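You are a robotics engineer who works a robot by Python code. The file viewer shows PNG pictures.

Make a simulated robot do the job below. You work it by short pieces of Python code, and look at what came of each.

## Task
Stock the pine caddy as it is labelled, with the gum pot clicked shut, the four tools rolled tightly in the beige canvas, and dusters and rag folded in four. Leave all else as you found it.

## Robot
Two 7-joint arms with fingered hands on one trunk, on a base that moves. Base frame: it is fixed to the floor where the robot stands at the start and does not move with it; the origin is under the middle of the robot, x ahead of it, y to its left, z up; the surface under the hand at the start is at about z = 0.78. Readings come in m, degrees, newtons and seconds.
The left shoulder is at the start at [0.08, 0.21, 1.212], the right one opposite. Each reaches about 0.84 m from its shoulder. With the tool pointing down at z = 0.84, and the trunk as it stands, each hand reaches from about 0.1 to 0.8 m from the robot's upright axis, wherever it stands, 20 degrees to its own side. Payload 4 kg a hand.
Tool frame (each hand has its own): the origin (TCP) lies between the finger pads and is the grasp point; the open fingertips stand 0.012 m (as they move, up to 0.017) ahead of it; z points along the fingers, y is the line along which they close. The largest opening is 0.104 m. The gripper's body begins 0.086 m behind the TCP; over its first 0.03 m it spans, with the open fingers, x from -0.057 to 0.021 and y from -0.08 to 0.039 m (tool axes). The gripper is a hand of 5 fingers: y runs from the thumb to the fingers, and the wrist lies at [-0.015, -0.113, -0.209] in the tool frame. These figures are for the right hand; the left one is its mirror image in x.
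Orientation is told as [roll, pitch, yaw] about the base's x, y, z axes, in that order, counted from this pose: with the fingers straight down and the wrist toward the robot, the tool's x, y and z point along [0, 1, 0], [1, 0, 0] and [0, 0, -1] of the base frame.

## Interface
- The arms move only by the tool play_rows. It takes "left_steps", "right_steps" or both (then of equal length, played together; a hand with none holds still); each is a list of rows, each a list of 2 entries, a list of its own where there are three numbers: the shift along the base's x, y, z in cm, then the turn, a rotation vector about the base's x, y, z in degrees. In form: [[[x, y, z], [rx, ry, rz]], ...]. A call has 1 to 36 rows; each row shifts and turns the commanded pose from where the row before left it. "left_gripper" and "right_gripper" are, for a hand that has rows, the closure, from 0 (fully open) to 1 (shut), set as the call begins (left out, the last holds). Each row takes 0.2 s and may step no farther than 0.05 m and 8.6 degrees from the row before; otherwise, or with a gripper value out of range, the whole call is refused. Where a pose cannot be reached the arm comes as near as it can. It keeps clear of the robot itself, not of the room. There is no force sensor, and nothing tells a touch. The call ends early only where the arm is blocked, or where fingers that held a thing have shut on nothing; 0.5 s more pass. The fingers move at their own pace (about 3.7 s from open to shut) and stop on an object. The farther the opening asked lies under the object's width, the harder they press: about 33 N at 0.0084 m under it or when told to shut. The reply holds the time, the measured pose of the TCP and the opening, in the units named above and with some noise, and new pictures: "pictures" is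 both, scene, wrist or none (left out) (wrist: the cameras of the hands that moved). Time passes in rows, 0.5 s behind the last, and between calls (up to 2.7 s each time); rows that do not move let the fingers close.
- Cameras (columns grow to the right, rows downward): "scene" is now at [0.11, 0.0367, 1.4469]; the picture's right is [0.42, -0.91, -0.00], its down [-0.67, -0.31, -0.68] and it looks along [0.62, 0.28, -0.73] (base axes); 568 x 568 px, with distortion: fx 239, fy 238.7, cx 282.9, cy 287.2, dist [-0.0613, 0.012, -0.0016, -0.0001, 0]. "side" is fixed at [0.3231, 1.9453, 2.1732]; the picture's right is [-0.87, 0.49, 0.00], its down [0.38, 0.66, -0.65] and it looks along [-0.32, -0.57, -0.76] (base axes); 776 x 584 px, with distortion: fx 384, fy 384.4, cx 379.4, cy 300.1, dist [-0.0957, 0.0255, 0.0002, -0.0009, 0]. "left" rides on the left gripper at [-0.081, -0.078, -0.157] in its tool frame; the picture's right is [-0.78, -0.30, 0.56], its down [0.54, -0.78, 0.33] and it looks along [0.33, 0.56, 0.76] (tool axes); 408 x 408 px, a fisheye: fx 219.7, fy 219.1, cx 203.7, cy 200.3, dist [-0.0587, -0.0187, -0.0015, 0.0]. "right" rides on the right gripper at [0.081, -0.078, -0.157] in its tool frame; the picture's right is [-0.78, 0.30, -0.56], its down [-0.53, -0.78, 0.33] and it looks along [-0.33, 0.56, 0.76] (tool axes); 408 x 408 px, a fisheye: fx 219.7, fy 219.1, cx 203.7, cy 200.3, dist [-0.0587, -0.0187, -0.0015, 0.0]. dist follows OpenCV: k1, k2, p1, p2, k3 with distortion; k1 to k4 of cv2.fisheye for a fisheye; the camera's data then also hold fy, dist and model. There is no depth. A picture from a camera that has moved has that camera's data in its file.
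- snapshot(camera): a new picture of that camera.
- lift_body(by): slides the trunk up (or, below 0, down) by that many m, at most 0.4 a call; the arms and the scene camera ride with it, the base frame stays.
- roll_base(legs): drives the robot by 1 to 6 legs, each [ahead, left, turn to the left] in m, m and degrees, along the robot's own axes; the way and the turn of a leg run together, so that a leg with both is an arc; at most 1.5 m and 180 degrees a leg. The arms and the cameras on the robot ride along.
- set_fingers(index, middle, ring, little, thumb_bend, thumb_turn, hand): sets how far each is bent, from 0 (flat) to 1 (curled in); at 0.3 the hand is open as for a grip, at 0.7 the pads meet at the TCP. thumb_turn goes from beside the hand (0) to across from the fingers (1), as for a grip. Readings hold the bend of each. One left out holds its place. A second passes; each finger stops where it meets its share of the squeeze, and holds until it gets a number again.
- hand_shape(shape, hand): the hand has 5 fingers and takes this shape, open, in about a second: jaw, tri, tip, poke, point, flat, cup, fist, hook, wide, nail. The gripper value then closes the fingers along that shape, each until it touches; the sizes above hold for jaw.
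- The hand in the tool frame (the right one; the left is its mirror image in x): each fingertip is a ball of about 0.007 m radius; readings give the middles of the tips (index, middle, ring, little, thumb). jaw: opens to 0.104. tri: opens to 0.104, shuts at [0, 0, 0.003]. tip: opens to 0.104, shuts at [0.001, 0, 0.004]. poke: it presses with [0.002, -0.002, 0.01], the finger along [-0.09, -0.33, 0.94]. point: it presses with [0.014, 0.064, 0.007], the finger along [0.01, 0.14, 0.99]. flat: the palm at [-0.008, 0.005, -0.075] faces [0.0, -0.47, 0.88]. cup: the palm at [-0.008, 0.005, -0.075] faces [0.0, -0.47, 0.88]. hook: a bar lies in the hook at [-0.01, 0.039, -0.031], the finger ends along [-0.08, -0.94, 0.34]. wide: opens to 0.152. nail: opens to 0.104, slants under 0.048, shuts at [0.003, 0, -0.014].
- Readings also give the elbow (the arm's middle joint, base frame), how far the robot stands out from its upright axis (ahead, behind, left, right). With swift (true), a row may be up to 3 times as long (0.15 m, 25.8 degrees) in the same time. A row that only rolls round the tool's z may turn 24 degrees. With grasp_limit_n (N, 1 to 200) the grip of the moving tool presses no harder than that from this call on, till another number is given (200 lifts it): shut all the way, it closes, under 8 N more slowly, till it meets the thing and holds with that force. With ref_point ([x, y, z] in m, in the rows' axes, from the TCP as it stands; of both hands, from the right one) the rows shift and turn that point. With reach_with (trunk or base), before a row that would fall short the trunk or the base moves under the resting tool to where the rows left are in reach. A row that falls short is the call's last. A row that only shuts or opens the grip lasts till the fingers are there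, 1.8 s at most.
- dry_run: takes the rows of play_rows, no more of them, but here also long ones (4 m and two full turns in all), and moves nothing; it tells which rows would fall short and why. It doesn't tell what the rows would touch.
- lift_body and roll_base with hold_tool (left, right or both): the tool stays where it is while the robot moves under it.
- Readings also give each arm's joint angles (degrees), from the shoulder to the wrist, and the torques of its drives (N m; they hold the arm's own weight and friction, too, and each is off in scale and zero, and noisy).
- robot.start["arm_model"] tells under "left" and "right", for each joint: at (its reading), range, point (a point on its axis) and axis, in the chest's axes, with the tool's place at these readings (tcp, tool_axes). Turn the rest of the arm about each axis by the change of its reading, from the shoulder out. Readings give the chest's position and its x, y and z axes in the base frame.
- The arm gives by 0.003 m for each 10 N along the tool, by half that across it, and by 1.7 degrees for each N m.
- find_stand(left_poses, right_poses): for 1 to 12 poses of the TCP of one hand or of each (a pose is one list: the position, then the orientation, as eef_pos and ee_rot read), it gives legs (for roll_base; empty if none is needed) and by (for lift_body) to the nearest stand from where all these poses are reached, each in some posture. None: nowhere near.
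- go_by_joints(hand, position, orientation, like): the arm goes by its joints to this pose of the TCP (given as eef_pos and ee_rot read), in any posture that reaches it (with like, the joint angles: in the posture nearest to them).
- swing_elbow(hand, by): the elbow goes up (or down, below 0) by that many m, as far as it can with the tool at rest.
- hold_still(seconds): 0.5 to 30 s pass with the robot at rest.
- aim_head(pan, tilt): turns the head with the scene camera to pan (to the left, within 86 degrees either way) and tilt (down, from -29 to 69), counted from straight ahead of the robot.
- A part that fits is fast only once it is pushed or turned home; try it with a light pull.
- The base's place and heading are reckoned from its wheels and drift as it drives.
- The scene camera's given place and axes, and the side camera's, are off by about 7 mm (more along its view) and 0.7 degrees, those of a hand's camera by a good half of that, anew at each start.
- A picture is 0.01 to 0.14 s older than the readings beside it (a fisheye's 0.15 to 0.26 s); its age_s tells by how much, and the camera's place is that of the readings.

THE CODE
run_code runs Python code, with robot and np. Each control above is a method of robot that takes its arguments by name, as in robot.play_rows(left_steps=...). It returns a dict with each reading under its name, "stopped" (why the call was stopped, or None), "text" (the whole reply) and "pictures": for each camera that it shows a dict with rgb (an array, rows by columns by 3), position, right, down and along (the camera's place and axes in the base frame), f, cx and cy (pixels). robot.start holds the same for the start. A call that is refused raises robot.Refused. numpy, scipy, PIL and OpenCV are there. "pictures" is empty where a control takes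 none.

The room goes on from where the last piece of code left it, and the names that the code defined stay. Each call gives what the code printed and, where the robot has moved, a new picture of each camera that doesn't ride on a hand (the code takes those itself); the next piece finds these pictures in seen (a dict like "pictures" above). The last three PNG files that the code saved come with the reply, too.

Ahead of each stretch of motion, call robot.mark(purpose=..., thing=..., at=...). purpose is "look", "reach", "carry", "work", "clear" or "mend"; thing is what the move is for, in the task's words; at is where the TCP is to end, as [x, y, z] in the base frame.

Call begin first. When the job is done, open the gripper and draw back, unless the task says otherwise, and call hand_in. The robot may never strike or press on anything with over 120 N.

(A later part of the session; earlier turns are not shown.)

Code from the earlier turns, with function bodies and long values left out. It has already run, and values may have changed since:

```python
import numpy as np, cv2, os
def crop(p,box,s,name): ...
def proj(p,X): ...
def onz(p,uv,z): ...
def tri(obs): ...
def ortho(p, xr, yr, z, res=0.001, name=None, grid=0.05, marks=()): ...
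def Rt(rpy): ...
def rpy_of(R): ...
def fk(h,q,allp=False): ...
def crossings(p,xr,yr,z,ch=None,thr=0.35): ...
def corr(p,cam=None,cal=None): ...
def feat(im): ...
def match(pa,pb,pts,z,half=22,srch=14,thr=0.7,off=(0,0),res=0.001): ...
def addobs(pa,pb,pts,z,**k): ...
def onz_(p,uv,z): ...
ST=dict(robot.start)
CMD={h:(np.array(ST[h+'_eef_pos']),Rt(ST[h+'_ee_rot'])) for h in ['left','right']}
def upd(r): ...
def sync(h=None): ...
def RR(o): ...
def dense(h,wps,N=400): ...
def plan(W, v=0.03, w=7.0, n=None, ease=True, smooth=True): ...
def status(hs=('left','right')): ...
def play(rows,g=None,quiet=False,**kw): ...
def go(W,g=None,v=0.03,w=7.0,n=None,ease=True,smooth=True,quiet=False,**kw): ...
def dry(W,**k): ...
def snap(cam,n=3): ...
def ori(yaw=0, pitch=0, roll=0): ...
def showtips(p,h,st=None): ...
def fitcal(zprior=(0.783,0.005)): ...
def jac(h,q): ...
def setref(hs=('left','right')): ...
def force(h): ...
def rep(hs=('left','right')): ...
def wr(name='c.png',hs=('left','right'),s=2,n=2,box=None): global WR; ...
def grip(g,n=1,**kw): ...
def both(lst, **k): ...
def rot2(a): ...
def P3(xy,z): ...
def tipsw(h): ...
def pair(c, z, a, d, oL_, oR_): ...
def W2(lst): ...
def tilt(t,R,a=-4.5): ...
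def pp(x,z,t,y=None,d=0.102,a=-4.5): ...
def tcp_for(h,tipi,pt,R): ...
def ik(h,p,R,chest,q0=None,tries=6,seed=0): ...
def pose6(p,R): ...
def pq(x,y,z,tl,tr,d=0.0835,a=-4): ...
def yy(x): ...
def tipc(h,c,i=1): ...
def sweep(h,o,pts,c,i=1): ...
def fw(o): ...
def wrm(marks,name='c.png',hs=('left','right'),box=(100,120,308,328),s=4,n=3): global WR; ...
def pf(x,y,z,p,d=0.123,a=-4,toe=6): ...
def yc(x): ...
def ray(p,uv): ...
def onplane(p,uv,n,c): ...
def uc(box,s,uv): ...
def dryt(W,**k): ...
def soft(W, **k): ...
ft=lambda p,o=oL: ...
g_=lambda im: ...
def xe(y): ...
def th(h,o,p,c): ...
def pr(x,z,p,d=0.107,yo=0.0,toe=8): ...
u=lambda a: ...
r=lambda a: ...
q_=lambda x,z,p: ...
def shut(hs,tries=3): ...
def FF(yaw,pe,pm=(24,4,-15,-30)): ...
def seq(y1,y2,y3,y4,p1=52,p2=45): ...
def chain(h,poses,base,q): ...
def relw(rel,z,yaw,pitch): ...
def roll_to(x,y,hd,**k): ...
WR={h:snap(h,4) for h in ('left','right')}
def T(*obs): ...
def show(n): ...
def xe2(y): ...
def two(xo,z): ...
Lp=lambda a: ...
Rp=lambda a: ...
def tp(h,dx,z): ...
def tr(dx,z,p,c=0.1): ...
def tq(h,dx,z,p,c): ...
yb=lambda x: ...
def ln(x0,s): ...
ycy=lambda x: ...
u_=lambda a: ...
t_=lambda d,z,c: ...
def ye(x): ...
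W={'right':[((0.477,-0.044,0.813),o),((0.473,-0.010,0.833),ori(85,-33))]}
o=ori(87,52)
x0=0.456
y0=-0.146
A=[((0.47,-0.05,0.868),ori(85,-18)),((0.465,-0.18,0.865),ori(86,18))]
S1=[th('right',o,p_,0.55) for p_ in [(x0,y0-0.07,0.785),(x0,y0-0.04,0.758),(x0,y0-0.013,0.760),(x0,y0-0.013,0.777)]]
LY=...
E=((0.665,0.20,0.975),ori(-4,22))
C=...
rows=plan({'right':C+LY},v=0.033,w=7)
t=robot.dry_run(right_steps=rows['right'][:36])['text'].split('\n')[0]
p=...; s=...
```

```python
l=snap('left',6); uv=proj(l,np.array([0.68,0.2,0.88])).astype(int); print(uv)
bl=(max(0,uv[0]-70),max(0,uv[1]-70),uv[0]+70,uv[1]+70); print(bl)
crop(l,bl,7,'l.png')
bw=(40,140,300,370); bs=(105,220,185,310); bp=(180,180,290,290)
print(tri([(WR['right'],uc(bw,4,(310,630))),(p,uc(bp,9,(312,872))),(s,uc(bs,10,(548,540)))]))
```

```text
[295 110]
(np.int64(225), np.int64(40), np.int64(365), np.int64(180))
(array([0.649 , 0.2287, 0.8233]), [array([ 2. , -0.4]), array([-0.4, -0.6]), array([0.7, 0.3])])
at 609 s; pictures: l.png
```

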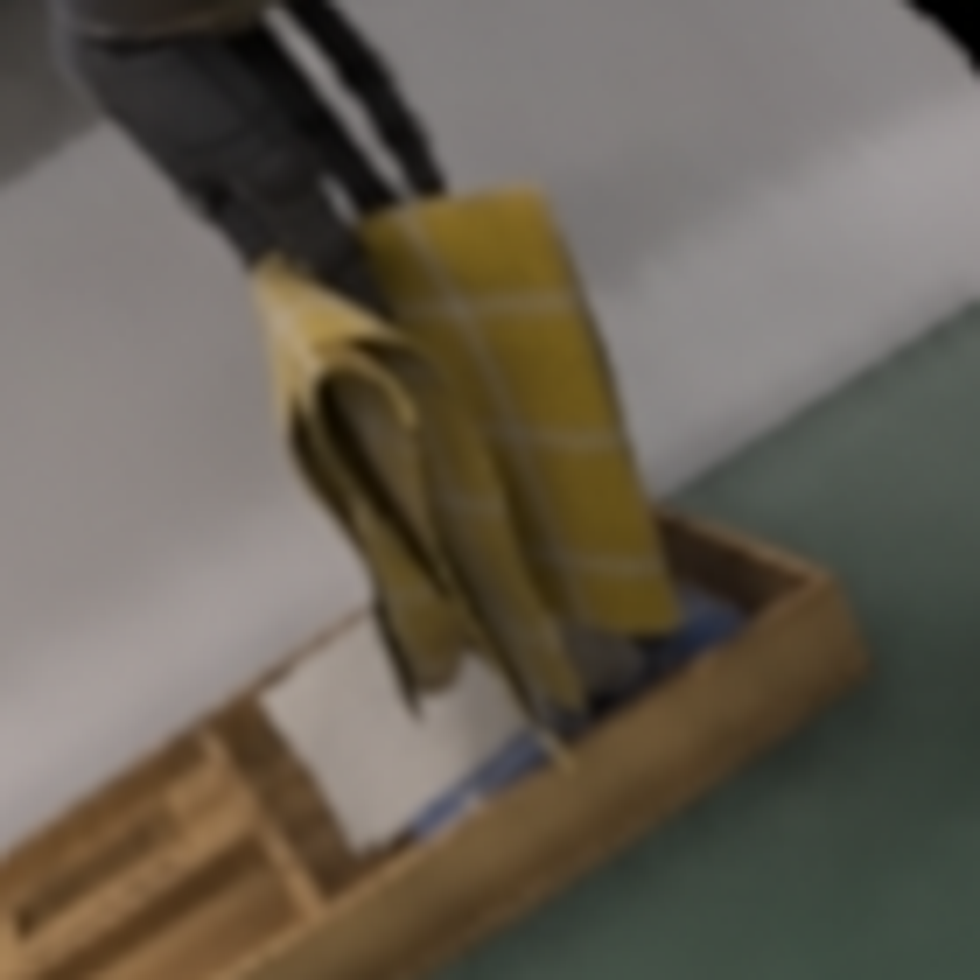

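```python
w=WR['right']
print(onz(w,[uc(bw,4,a) for a in [(298,110),(88,478),(593,715),(600,655)]],0.816))
LY=[((0.690,0.205,0.925),ori(-4,14)),((0.712,0.204,0.90),ori(-4,8)),((0.750,0.202,0.870),ori(-4,2)),((0.783,0.200,0.846),ori(-4,0))]
t=dryt({'right':LY}); print(t)
if t.startswith('every'):
    go({'right':LY},v=0.017)
    wr('c.png',('right',),4,3,box=(40,140,300,370))
    l=snap('left',6); crop(l,(240,70,350,180),9,'l.png')
    s=snap('side',6); crop(s,(105,230,185,310),10,'sd.png')
```

```text
[[0.8511 0.3053 0.816 ]
 [0.6623 0.3117 0.816 ]
 [0.653  0.1221 0.816 ]
 [0.6778 0.1218 0.816 ]]
every row is in reach
right pos [0.7838, 0.2001, 0.8452] rot [-0.1, -0.1, -4.1] gap 0.0 err mm [ 0.8  0.1 -0.8] q [-26.4, 75.1, -51.0, 21.3, 19.3, -64.8, 54.1] tq [-0.05, 17.63, 0.84, 4.21, -0.59, 0.42, -0.05]
at 612 s; pictures: scene, side, c.png, l.png, sd.png
```

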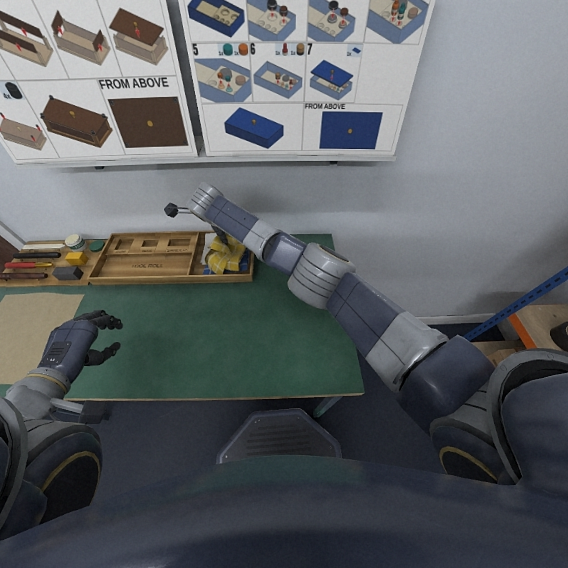

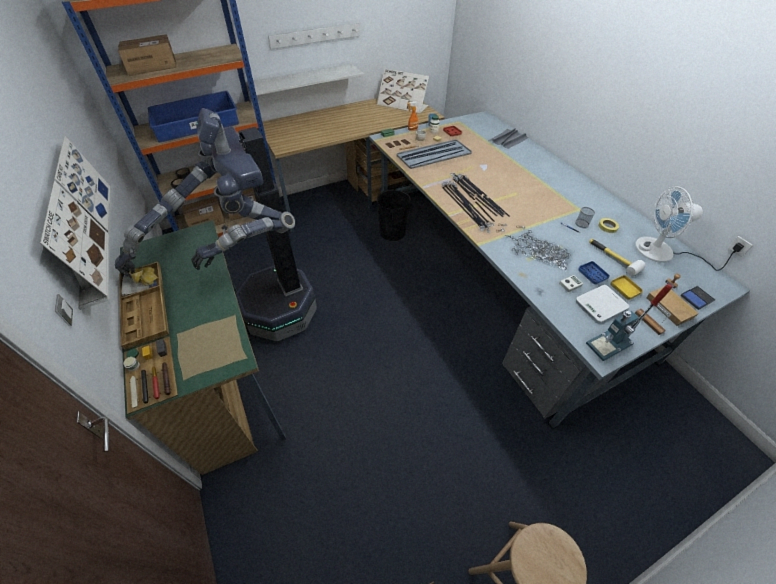

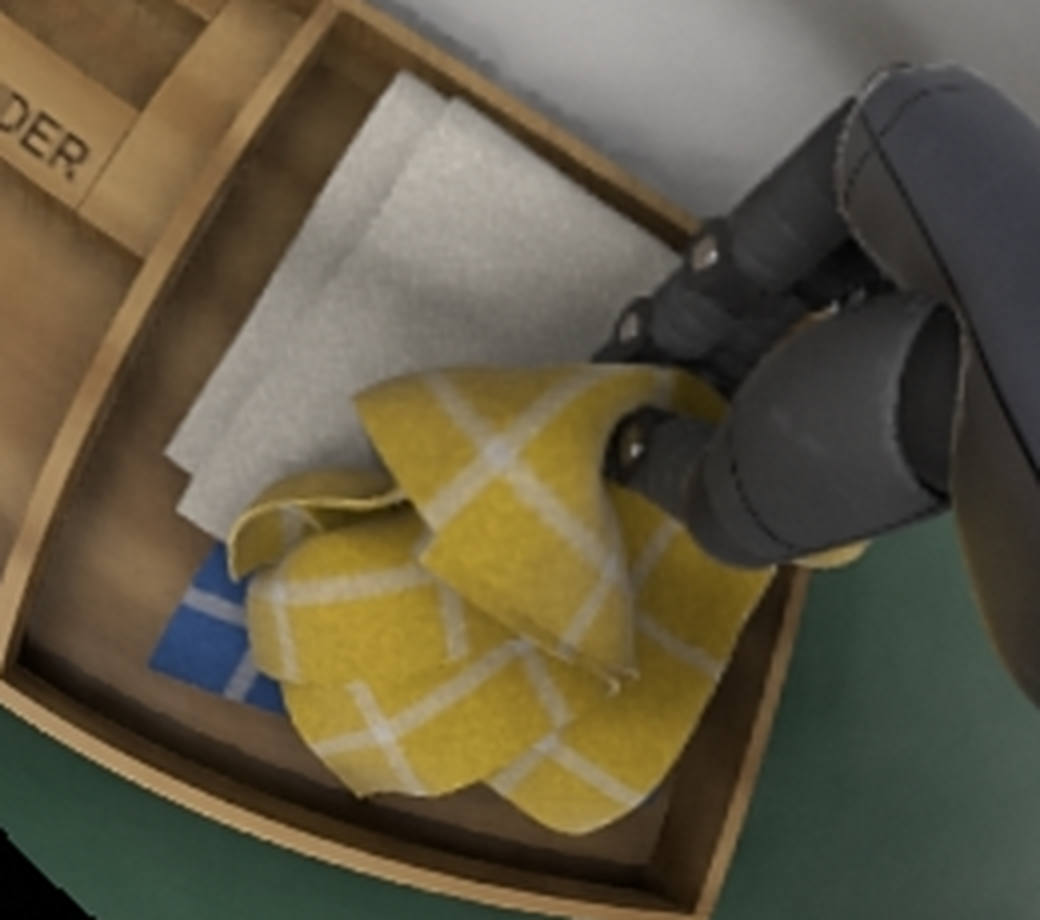

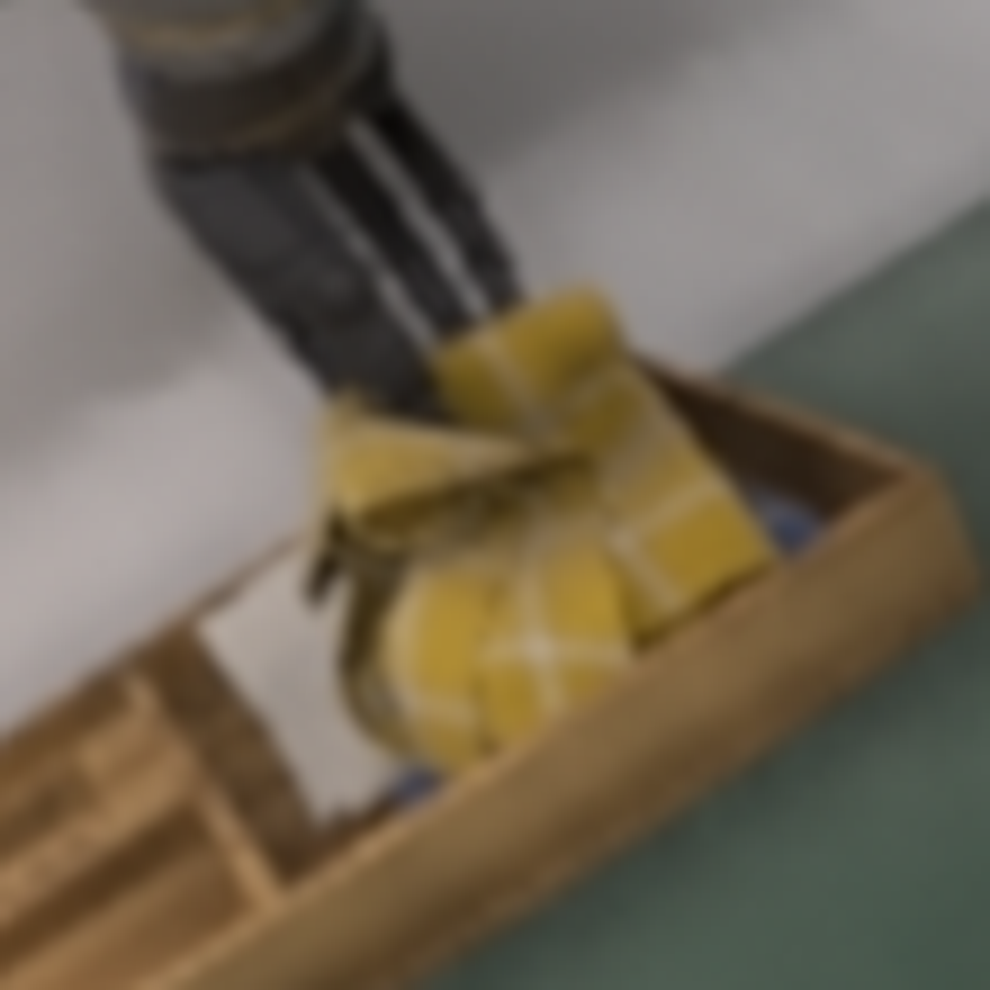

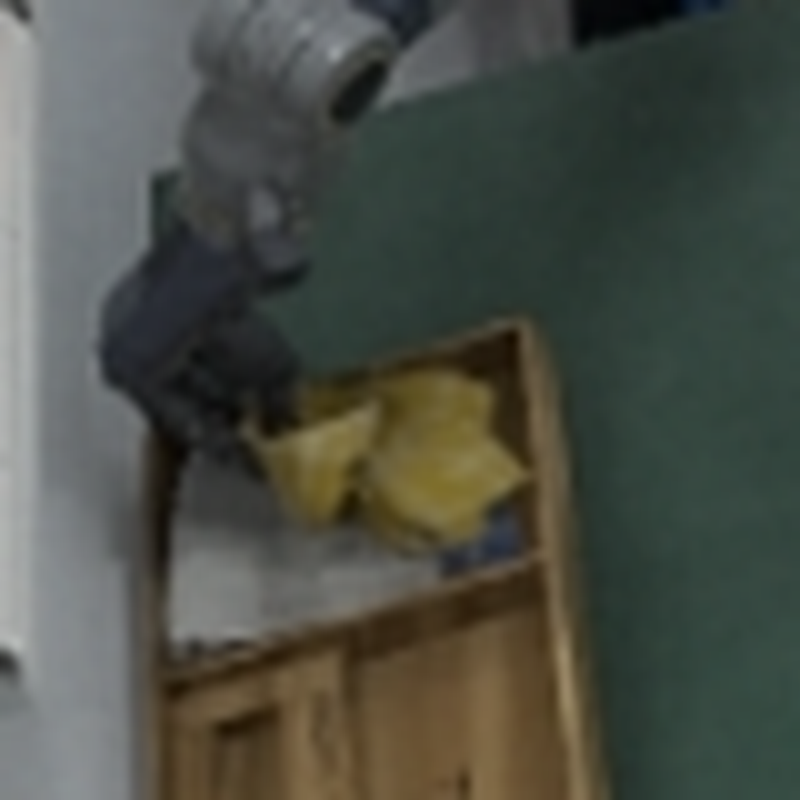

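```python
W={'right':[((0.789,0.212,0.843),ori(-26,2))]}
t=dryt(W); print(t)
if t.startswith('every'):
    robot.mark(purpose='mend',thing='yellow duster',at=[0.789,0.212,0.843])
    go(W,v=0.01,w=6)
    wr('b.png',('right',),4,3,box=(40,140,300,370))
    l=snap('left',6); crop(l,(240,70,350,180),9,'l.png')
```

```text
right hand would fall short: row 2, 3 (row 2: joint 4 at its end (1 is at the shoulder); short by 0.003 m and 4.0 degrees; no clear posture reaches the last pose from here; it does with the base 0.1 m ahead and 0.0 to the left; it does with the tool turned by [27.0, -13.0, 1.0] degrees about the base axes; with reach_with the robot looks for a place from which the rows are in reach)
at 612 s; pictures: scene, side
```

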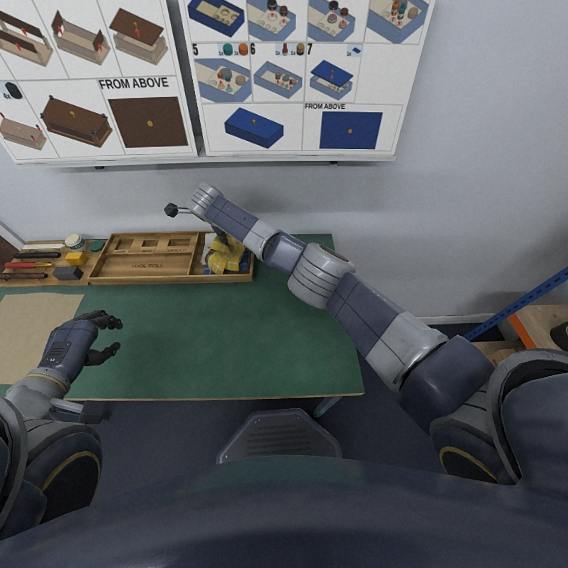

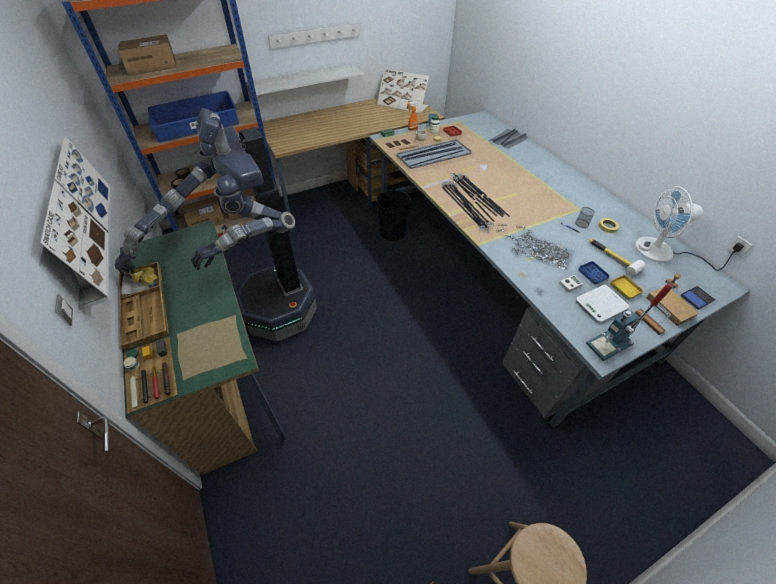

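```python
robot.mark(purpose='mend',thing='yellow duster',at=[0.789,0.212,0.843])
roll_to(0.09,0.37,-3,hold_tool='right'); status()
W={'right':[(CMD['right'][0]+[0.005,0.012,-0.002],ori(-26,2))]}
t=dryt(W); print(t)
if t.startswith('every'):
    go(W,v=0.01,w=6)
wr('b.png',('right',),4,3,box=(40,140,300,370))
p=snap('scene',5); uv=proj(p,np.array([0.76,0.21,0.83])).astype(int); bp=(uv[0]-45,uv[1]-45,uv[0]+45,uv[1]+45); print(bp); crop(p,bp,10,'sc.png')
```

```text
None [0.0911, 0.3672, -3.0]
left pos [0.4249, 0.6685, 0.9155] rot [-0.4, -30.0, -4.7] gap 0.0263 err mm [0. 0. 0.] q [-7.1, -43.7, 59.6, 139.9, 76.0, -51.6, -37.7] tq [-0.07, -3.41, 1.8, 4.89, 0.65, 1.04, -0.02]
right pos [0.7822, 0.1858, 0.8454] rot [-0.2, -0.1, -4.5] gap 0.0 err mm [0. 0. 0.] q [14.0, 62.1, -49.5, 53.9, 26.3, -67.5, 27.7] tq [0.08, 16.14, 3.11, 4.82, -0.31, 0.68, -0.07]
every row is in reach
right pos [0.7873, 0.1997, 0.8436] rot [-0.2, -2.1, -25.8] gap 0.0 err mm [0.1 1.9 0.2] q [5.9, 63.5, -49.8, 49.3, 12.3, -74.6, 54.4] tq [0.32, 16.45, 3.03, 4.53, -0.61, 0.4, -0.1]
(np.int64(256), np.int64(190), np.int64(346), np.int64(280))
at 621 s; pictures: scene, side, b.png, sc.png
```

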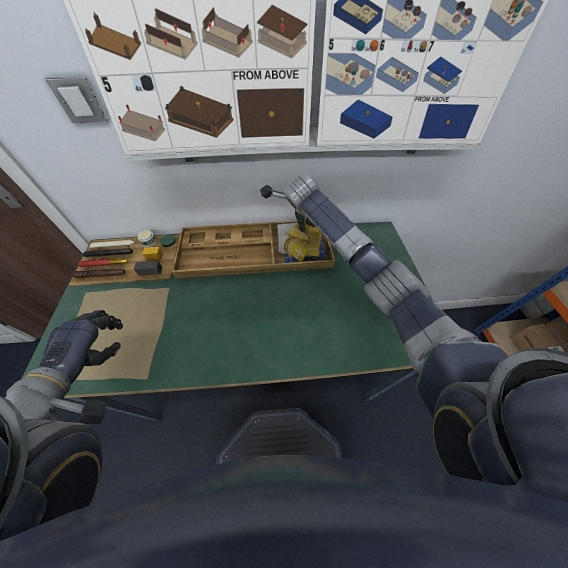

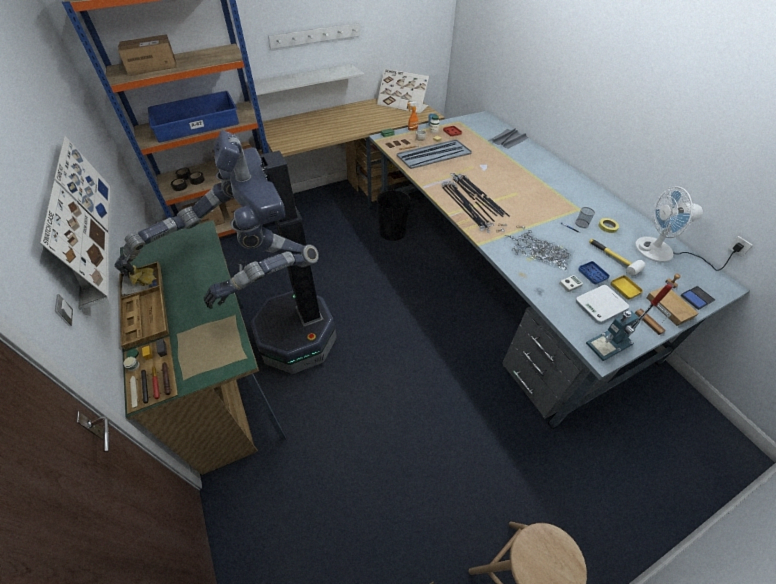

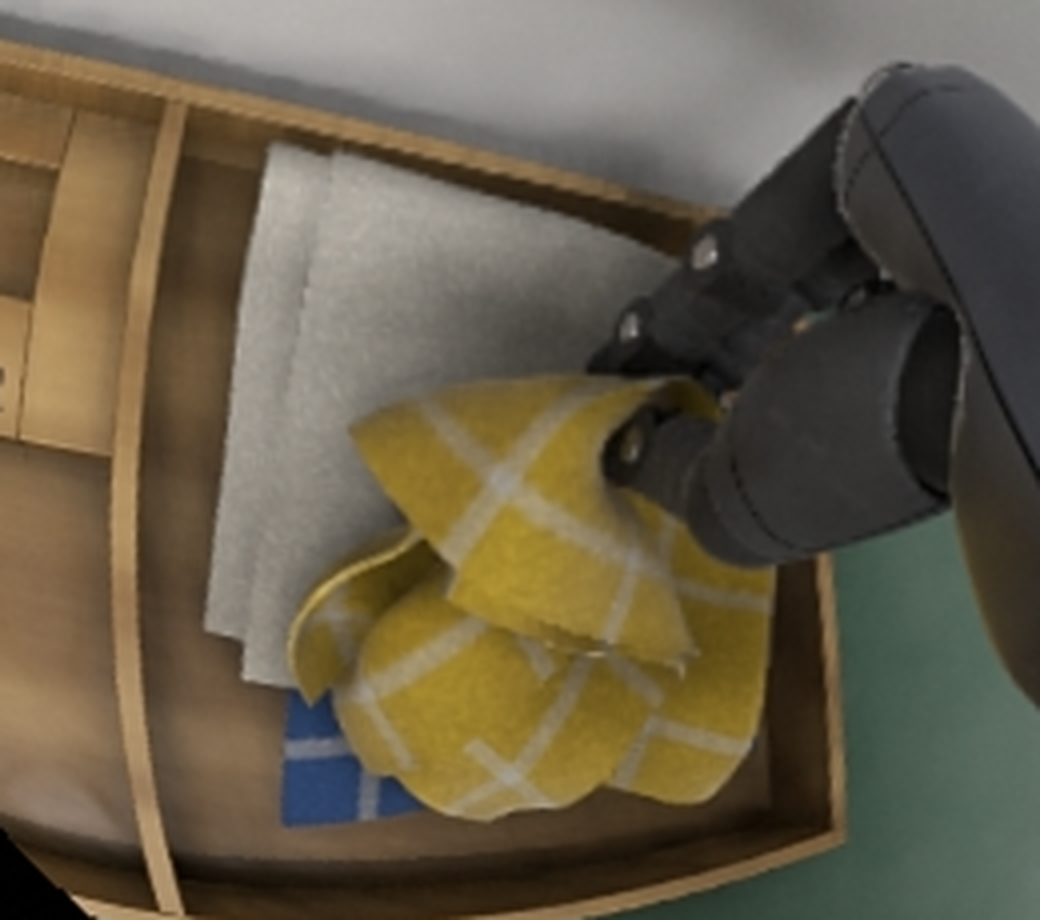

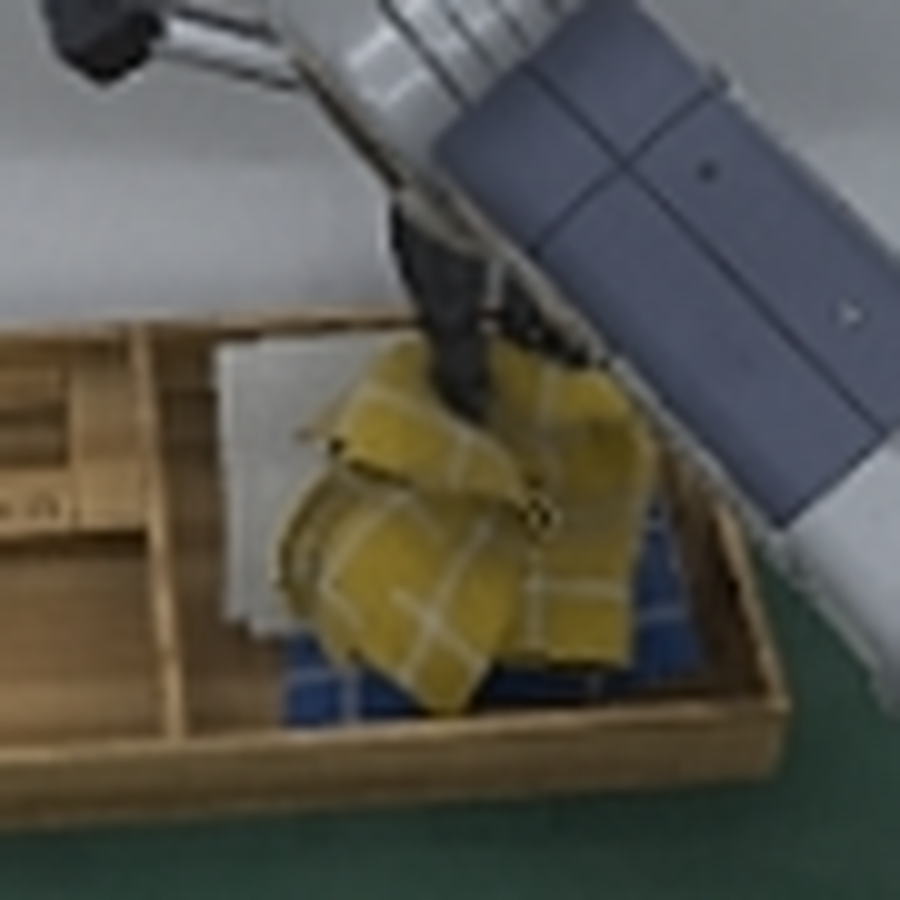

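```python
UP=[((0.765,0.20,0.875),ori(-28,8)),((0.725,0.202,0.925),ori(-33,15)),((0.705,0.203,0.962),ori(-38,17))]
t=dryt({'right':UP}); print(t)
if t.startswith('every'):
    robot.mark(purpose='mend',thing='yellow duster',at=[0.705,0.203,0.962])
    go({'right':UP},v=0.022)
    wr('b.png',('right',),4,3,box=(40,140,300,370))
    p=snap('scene',5); crop(p,(250,185,350,285),10,'sc.png')
    s=snap('side',6); crop(s,(105,220,185,310),10,'sd.png')
```

```text
every row is in reach
right pos [0.7046, 0.2047, 0.9628] rot [-0.1, -17.0, -38.0] gap 0.0 err mm [-0.4  1.7  0.8] q [9.0, 62.4, -54.5, 81.3, -3.3, -104.5, 68.1] tq [-0.57, 14.18, 3.37, 2.7, -1.04, 0.33, -0.04]
at 625 s; pictures: scene, side, b.png, sc.png, sd.png
```

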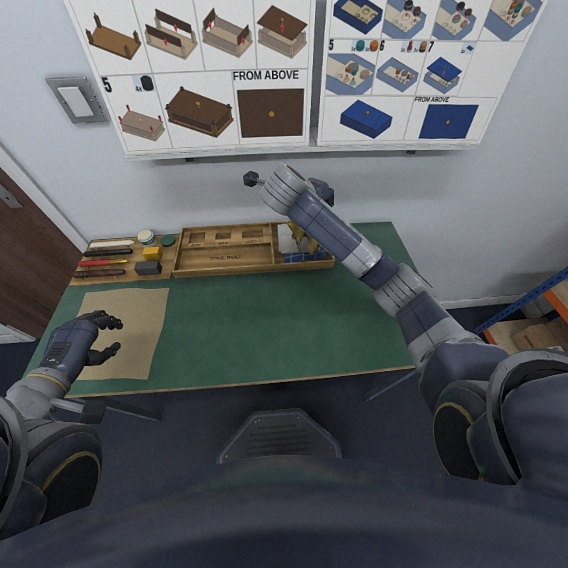

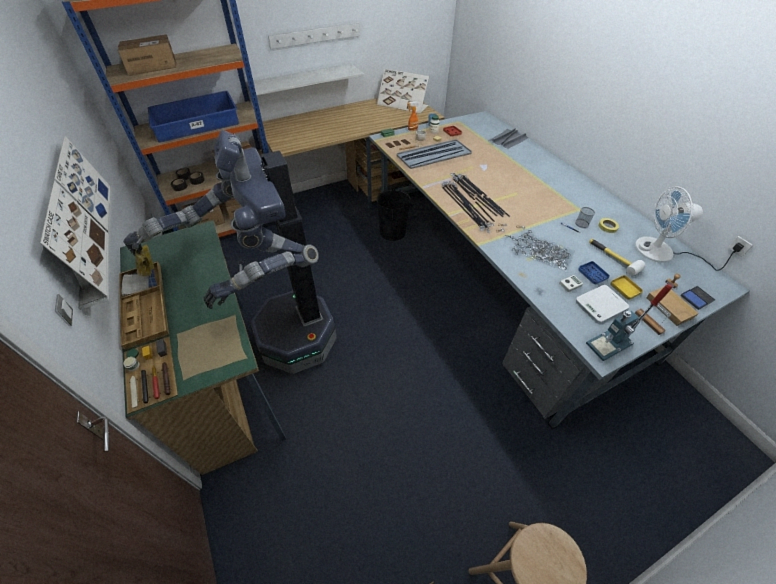

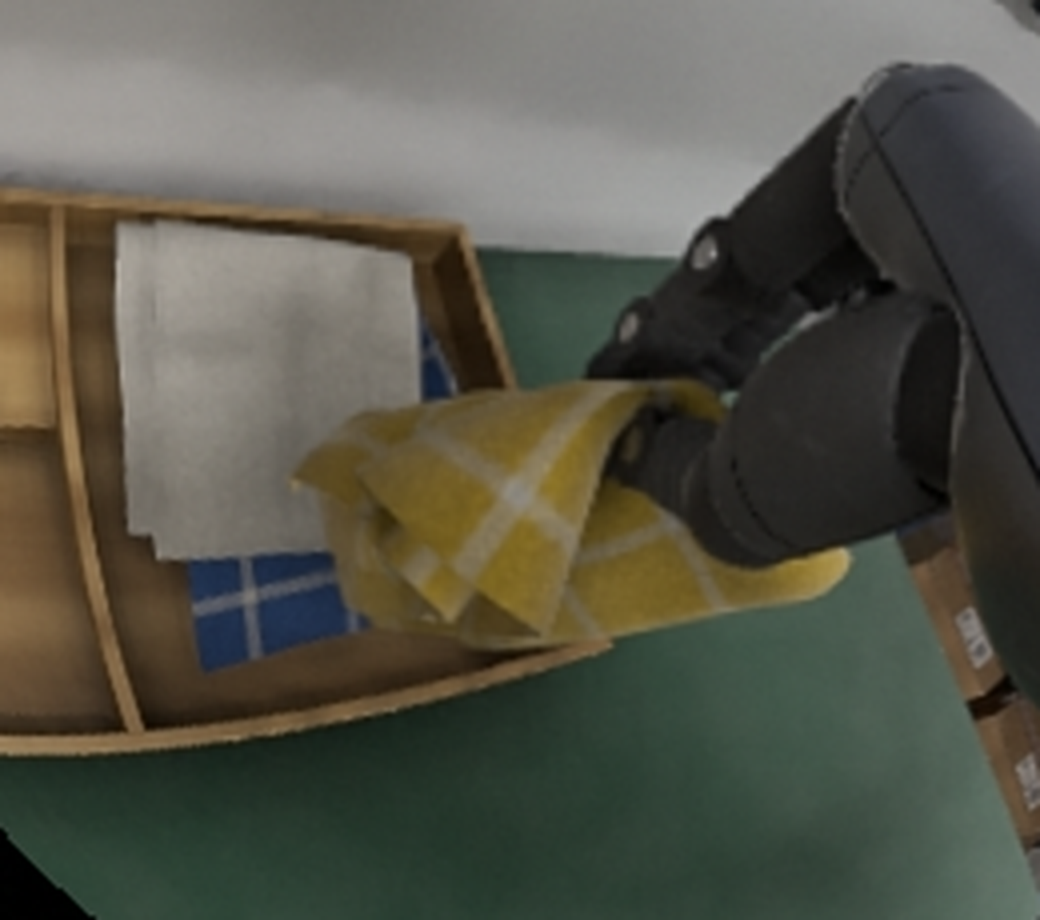

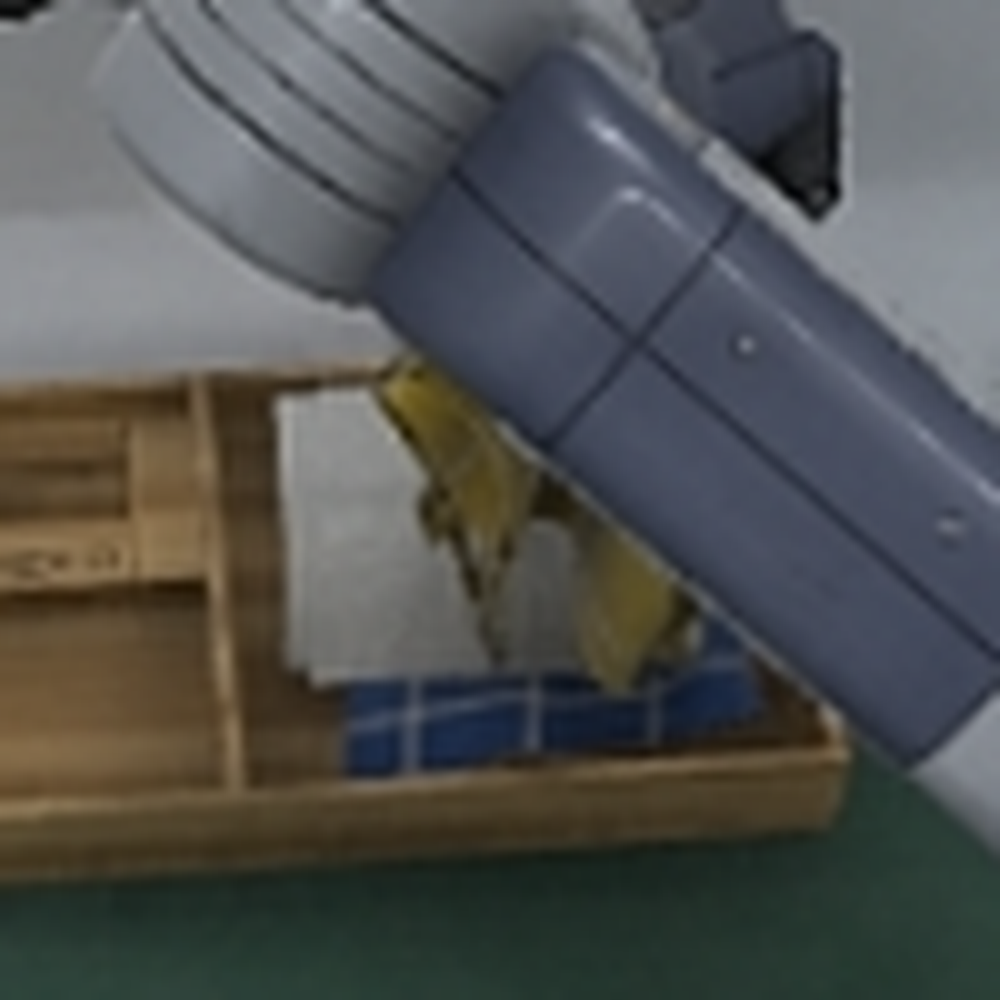

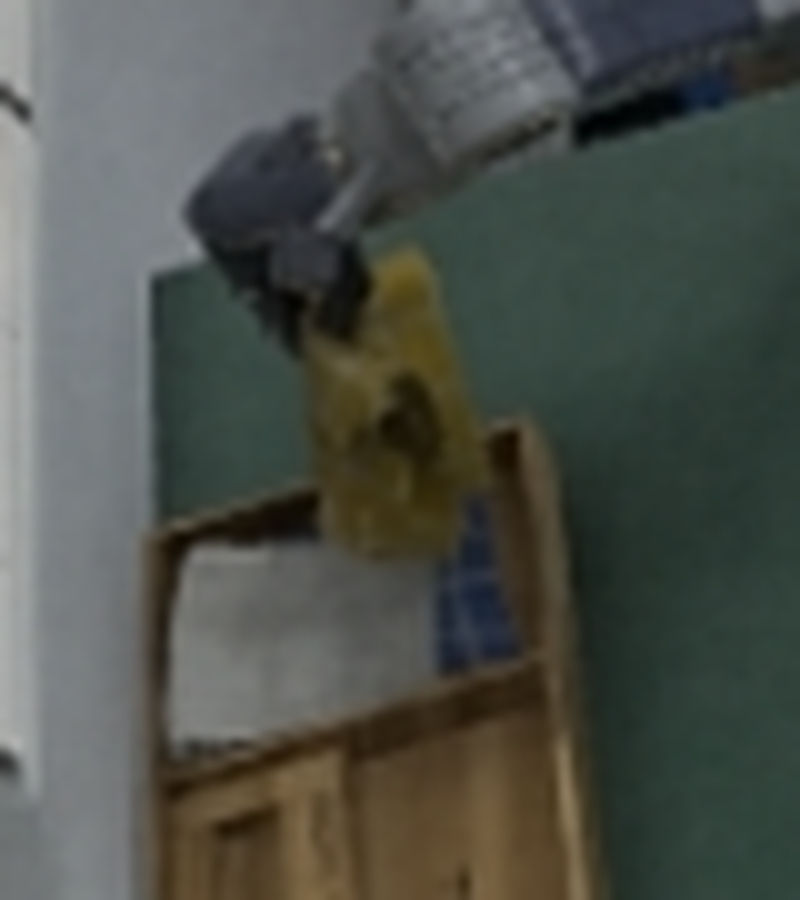

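```python
w=WR['right']
print(onz(w,[uc(bw,4,a) for a in [(57,205),(135,730),(462,228),(610,645)]],0.816))
PT=np.array([-0.014,0.064,0.0])
def pt(p,o): return (np.array(p)-o@PT,o)
oP=ori(-20,40)
WL=[((0.45,0.50,0.90),ori(-12,35)),pt((0.59,0.275,0.875),oP)]
WRr=[((0.697,0.197,0.962),ori(-15,15)),((0.69,0.192,0.958),ori(4,14))]
t=dryt({'left':WL,'right':WRr}); print(t)
if t.startswith('every'):
    robot.mark(purpose='mend',thing='yellow duster',at=list(map(float,WL[-1][0])))
    upd(robot.hand_shape(shape='point',hand='left'))
    go({'left':WL,'right':WRr},v=0.035)
    print(ST['left_fingertips'],np.round(tipsw('left'),3))
    wr('c.png',s=2.2,n=4)
    p=snap('scene',5); crop(p,(230,185,350,305),8,'sc.png')
    s=snap('side',6); crop(s,(105,220,205,320),9,'sd.png')
```

```text
[[0.8516 0.3072 0.816 ]
 [0.6653 0.3145 0.816 ]
 [0.8473 0.1191 0.816 ]
 [0.6523 0.1251 0.816 ]]
left hand would fall short: row 2, 3, 4, 5, 6, 7 (row 2: the arm would meet the robot's body; short by 0.045 m and 2.0 degrees; another posture of the arm reaches the last pose; with reach_with the robot looks for a place from which the rows are in reach)
at 625 s; pictures: scene, side
```

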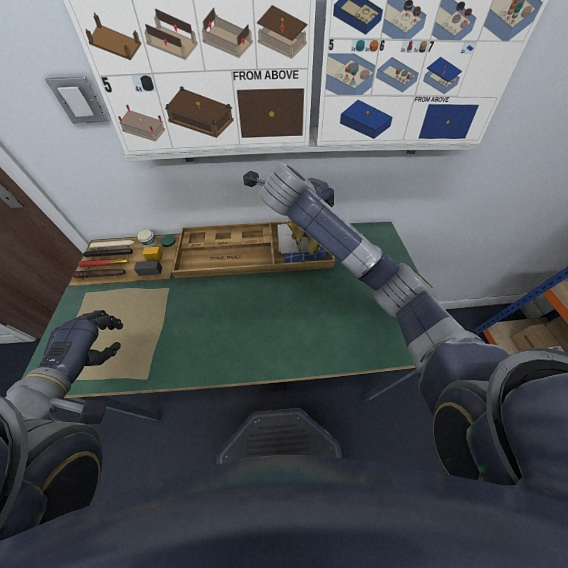

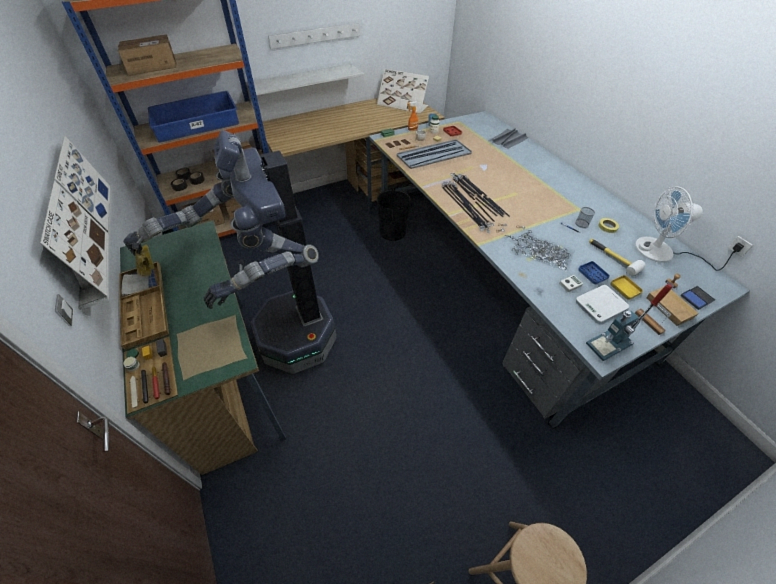

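```python
oP=ori(-25,40)
WRr=[((0.703,0.205,0.962),ori(-28,16)),((0.697,0.205,0.962),ori(-12,15)),((0.69,0.205,0.958),ori(4,14))]
for nm,WL in {'a':[((0.54,0.64,0.91),ori(-15,33)),((0.56,0.47,0.88),ori(-25,38)),pt((0.59,0.29,0.875),oP)],
              'b':[((0.52,0.62,0.90),ori(-30,35)),((0.55,0.47,0.87),ori(-35,40)),pt((0.59,0.29,0.875),oP)],
              'c':[((0.58,0.66,0.92),ori(-8,30)),((0.60,0.48,0.90),ori(-25,35)),pt((0.59,0.29,0.875),oP)]}.items():
    print(nm,dryt({'left':WL,'right':WRr})[:300])
    print(chain('left',WL,(0.091,0.367,1.137,-3),ST['left_joint angles']))
print(ST['left_elbow'],ST['chest position'])
```

```text
a every row is in reach
([0.0, 0.0, 0.0], [array([-14.,  -2.,  56., 125.,  53., -75., -44.]), array([-25., -14.,  25., 123.,  35., -40., -28.]), array([-28.,  -9.,  -7., 110., -28., -27.,  28.])])
b every row is in reach
([0.0, 0.0, 0.0], [array([ -6.,   2.,  56., 119.,  66., -89., -57.]), array([-18., -13.,  27., 119.,  60., -49., -52.]), array([-17.,  -9., -16., 110., -27., -26.,  24.])])
c every row is in reach
([0.0, 0.0, 0.0], [array([-21.,  16.,  63., 122.,  34., -81., -43.]), array([-40.,   1.,  46., 119.,  33., -56., -30.]), array([-47.,  -9.,  10., 110., -31., -29.,  33.])])
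[-0.034, 0.592, 0.927] [0.0901, 0.3662, 1.1372]
at 625 s; pictures: scene, side
```

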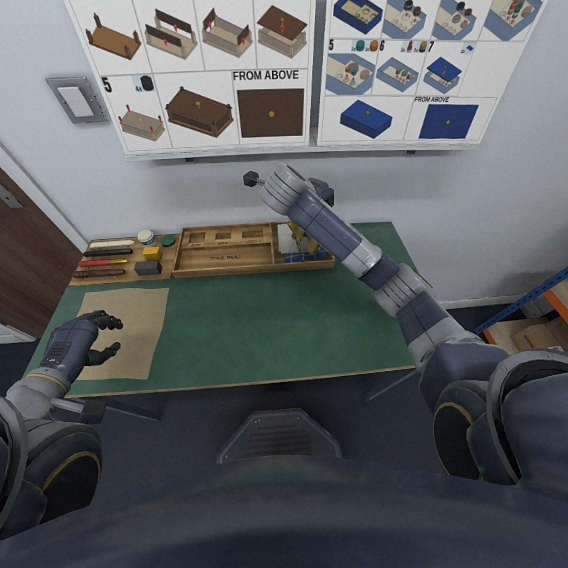

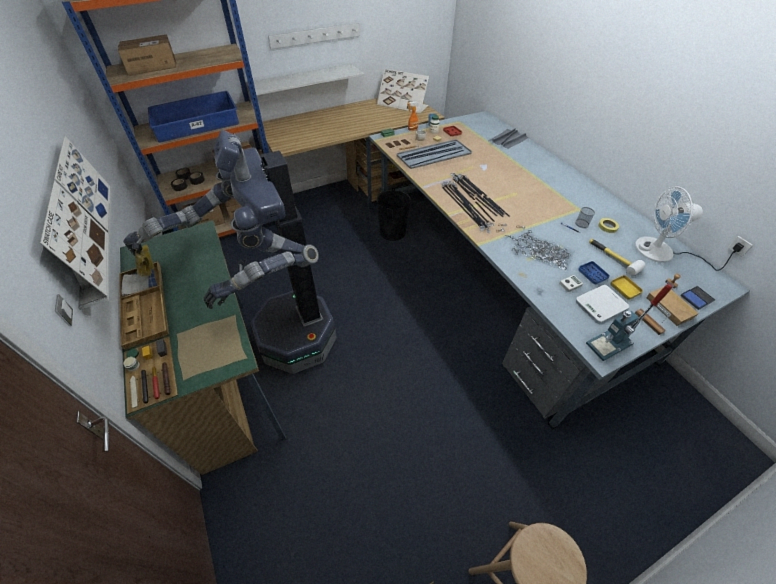

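```python
WL=[((0.54,0.64,0.91),ori(-15,33)),((0.56,0.47,0.88),ori(-25,38)),pt((0.60,0.275,0.875),oP)]
robot.mark(purpose='mend',thing='yellow duster',at=list(map(float,WL[-1][0])))
upd(robot.hand_shape(shape='point',hand='left'))
go({'left':WL,'right':WRr},v=0.04)
print(ST['left_fingertips'],np.round(tipsw('left'),3),ST['left_elbow'])
wr('c.png',s=2.2,n=4)
p=snap('scene',5); crop(p,(230,185,350,305),8,'sc.png')
s=snap('side',6); crop(s,(105,220,205,320),9,'sd.png')
```

```text
left pos [0.5613, 0.3087, 0.8332] rot [-0.3, -39.9, -24.6] gap 0.0961 err mm [-0.2  0.3 -0.7] q [-38.0, -5.4, 1.2, 107.2, -31.6, -29.0, 32.1] tq [0.19, 4.12, 0.53, 6.88, -0.18, 1.25, -0.05]
right pos [0.6901, 0.206, 0.959] rot [0.0, -14.2, 4.0] gap 0.0 err mm [0.1 1.  1. ] q [28.7, 56.0, -53.0, 95.8, 24.4, -79.9, 30.3] tq [0.0, 12.52, 3.97, 3.0, -0.53, 0.91, -0.03]
[[-0.014, 0.0628, -0.0005], [0.0096, -0.0073, -0.0571], [0.0253, -0.0103, -0.0623], [0.0383, -0.0102, -0.0666], [-0.0177, 0.0311, -0.0267]] [[0.599 0.276 0.874]
 [0.527 0.335 0.872]
 [0.529 0.352 0.874]
 [0.532 0.365 0.878]
 [0.56  0.29  0.874]] [0.143, 0.602, 0.84]
at 631 s; pictures: scene, side, c.png, sc.png, sd.png
```

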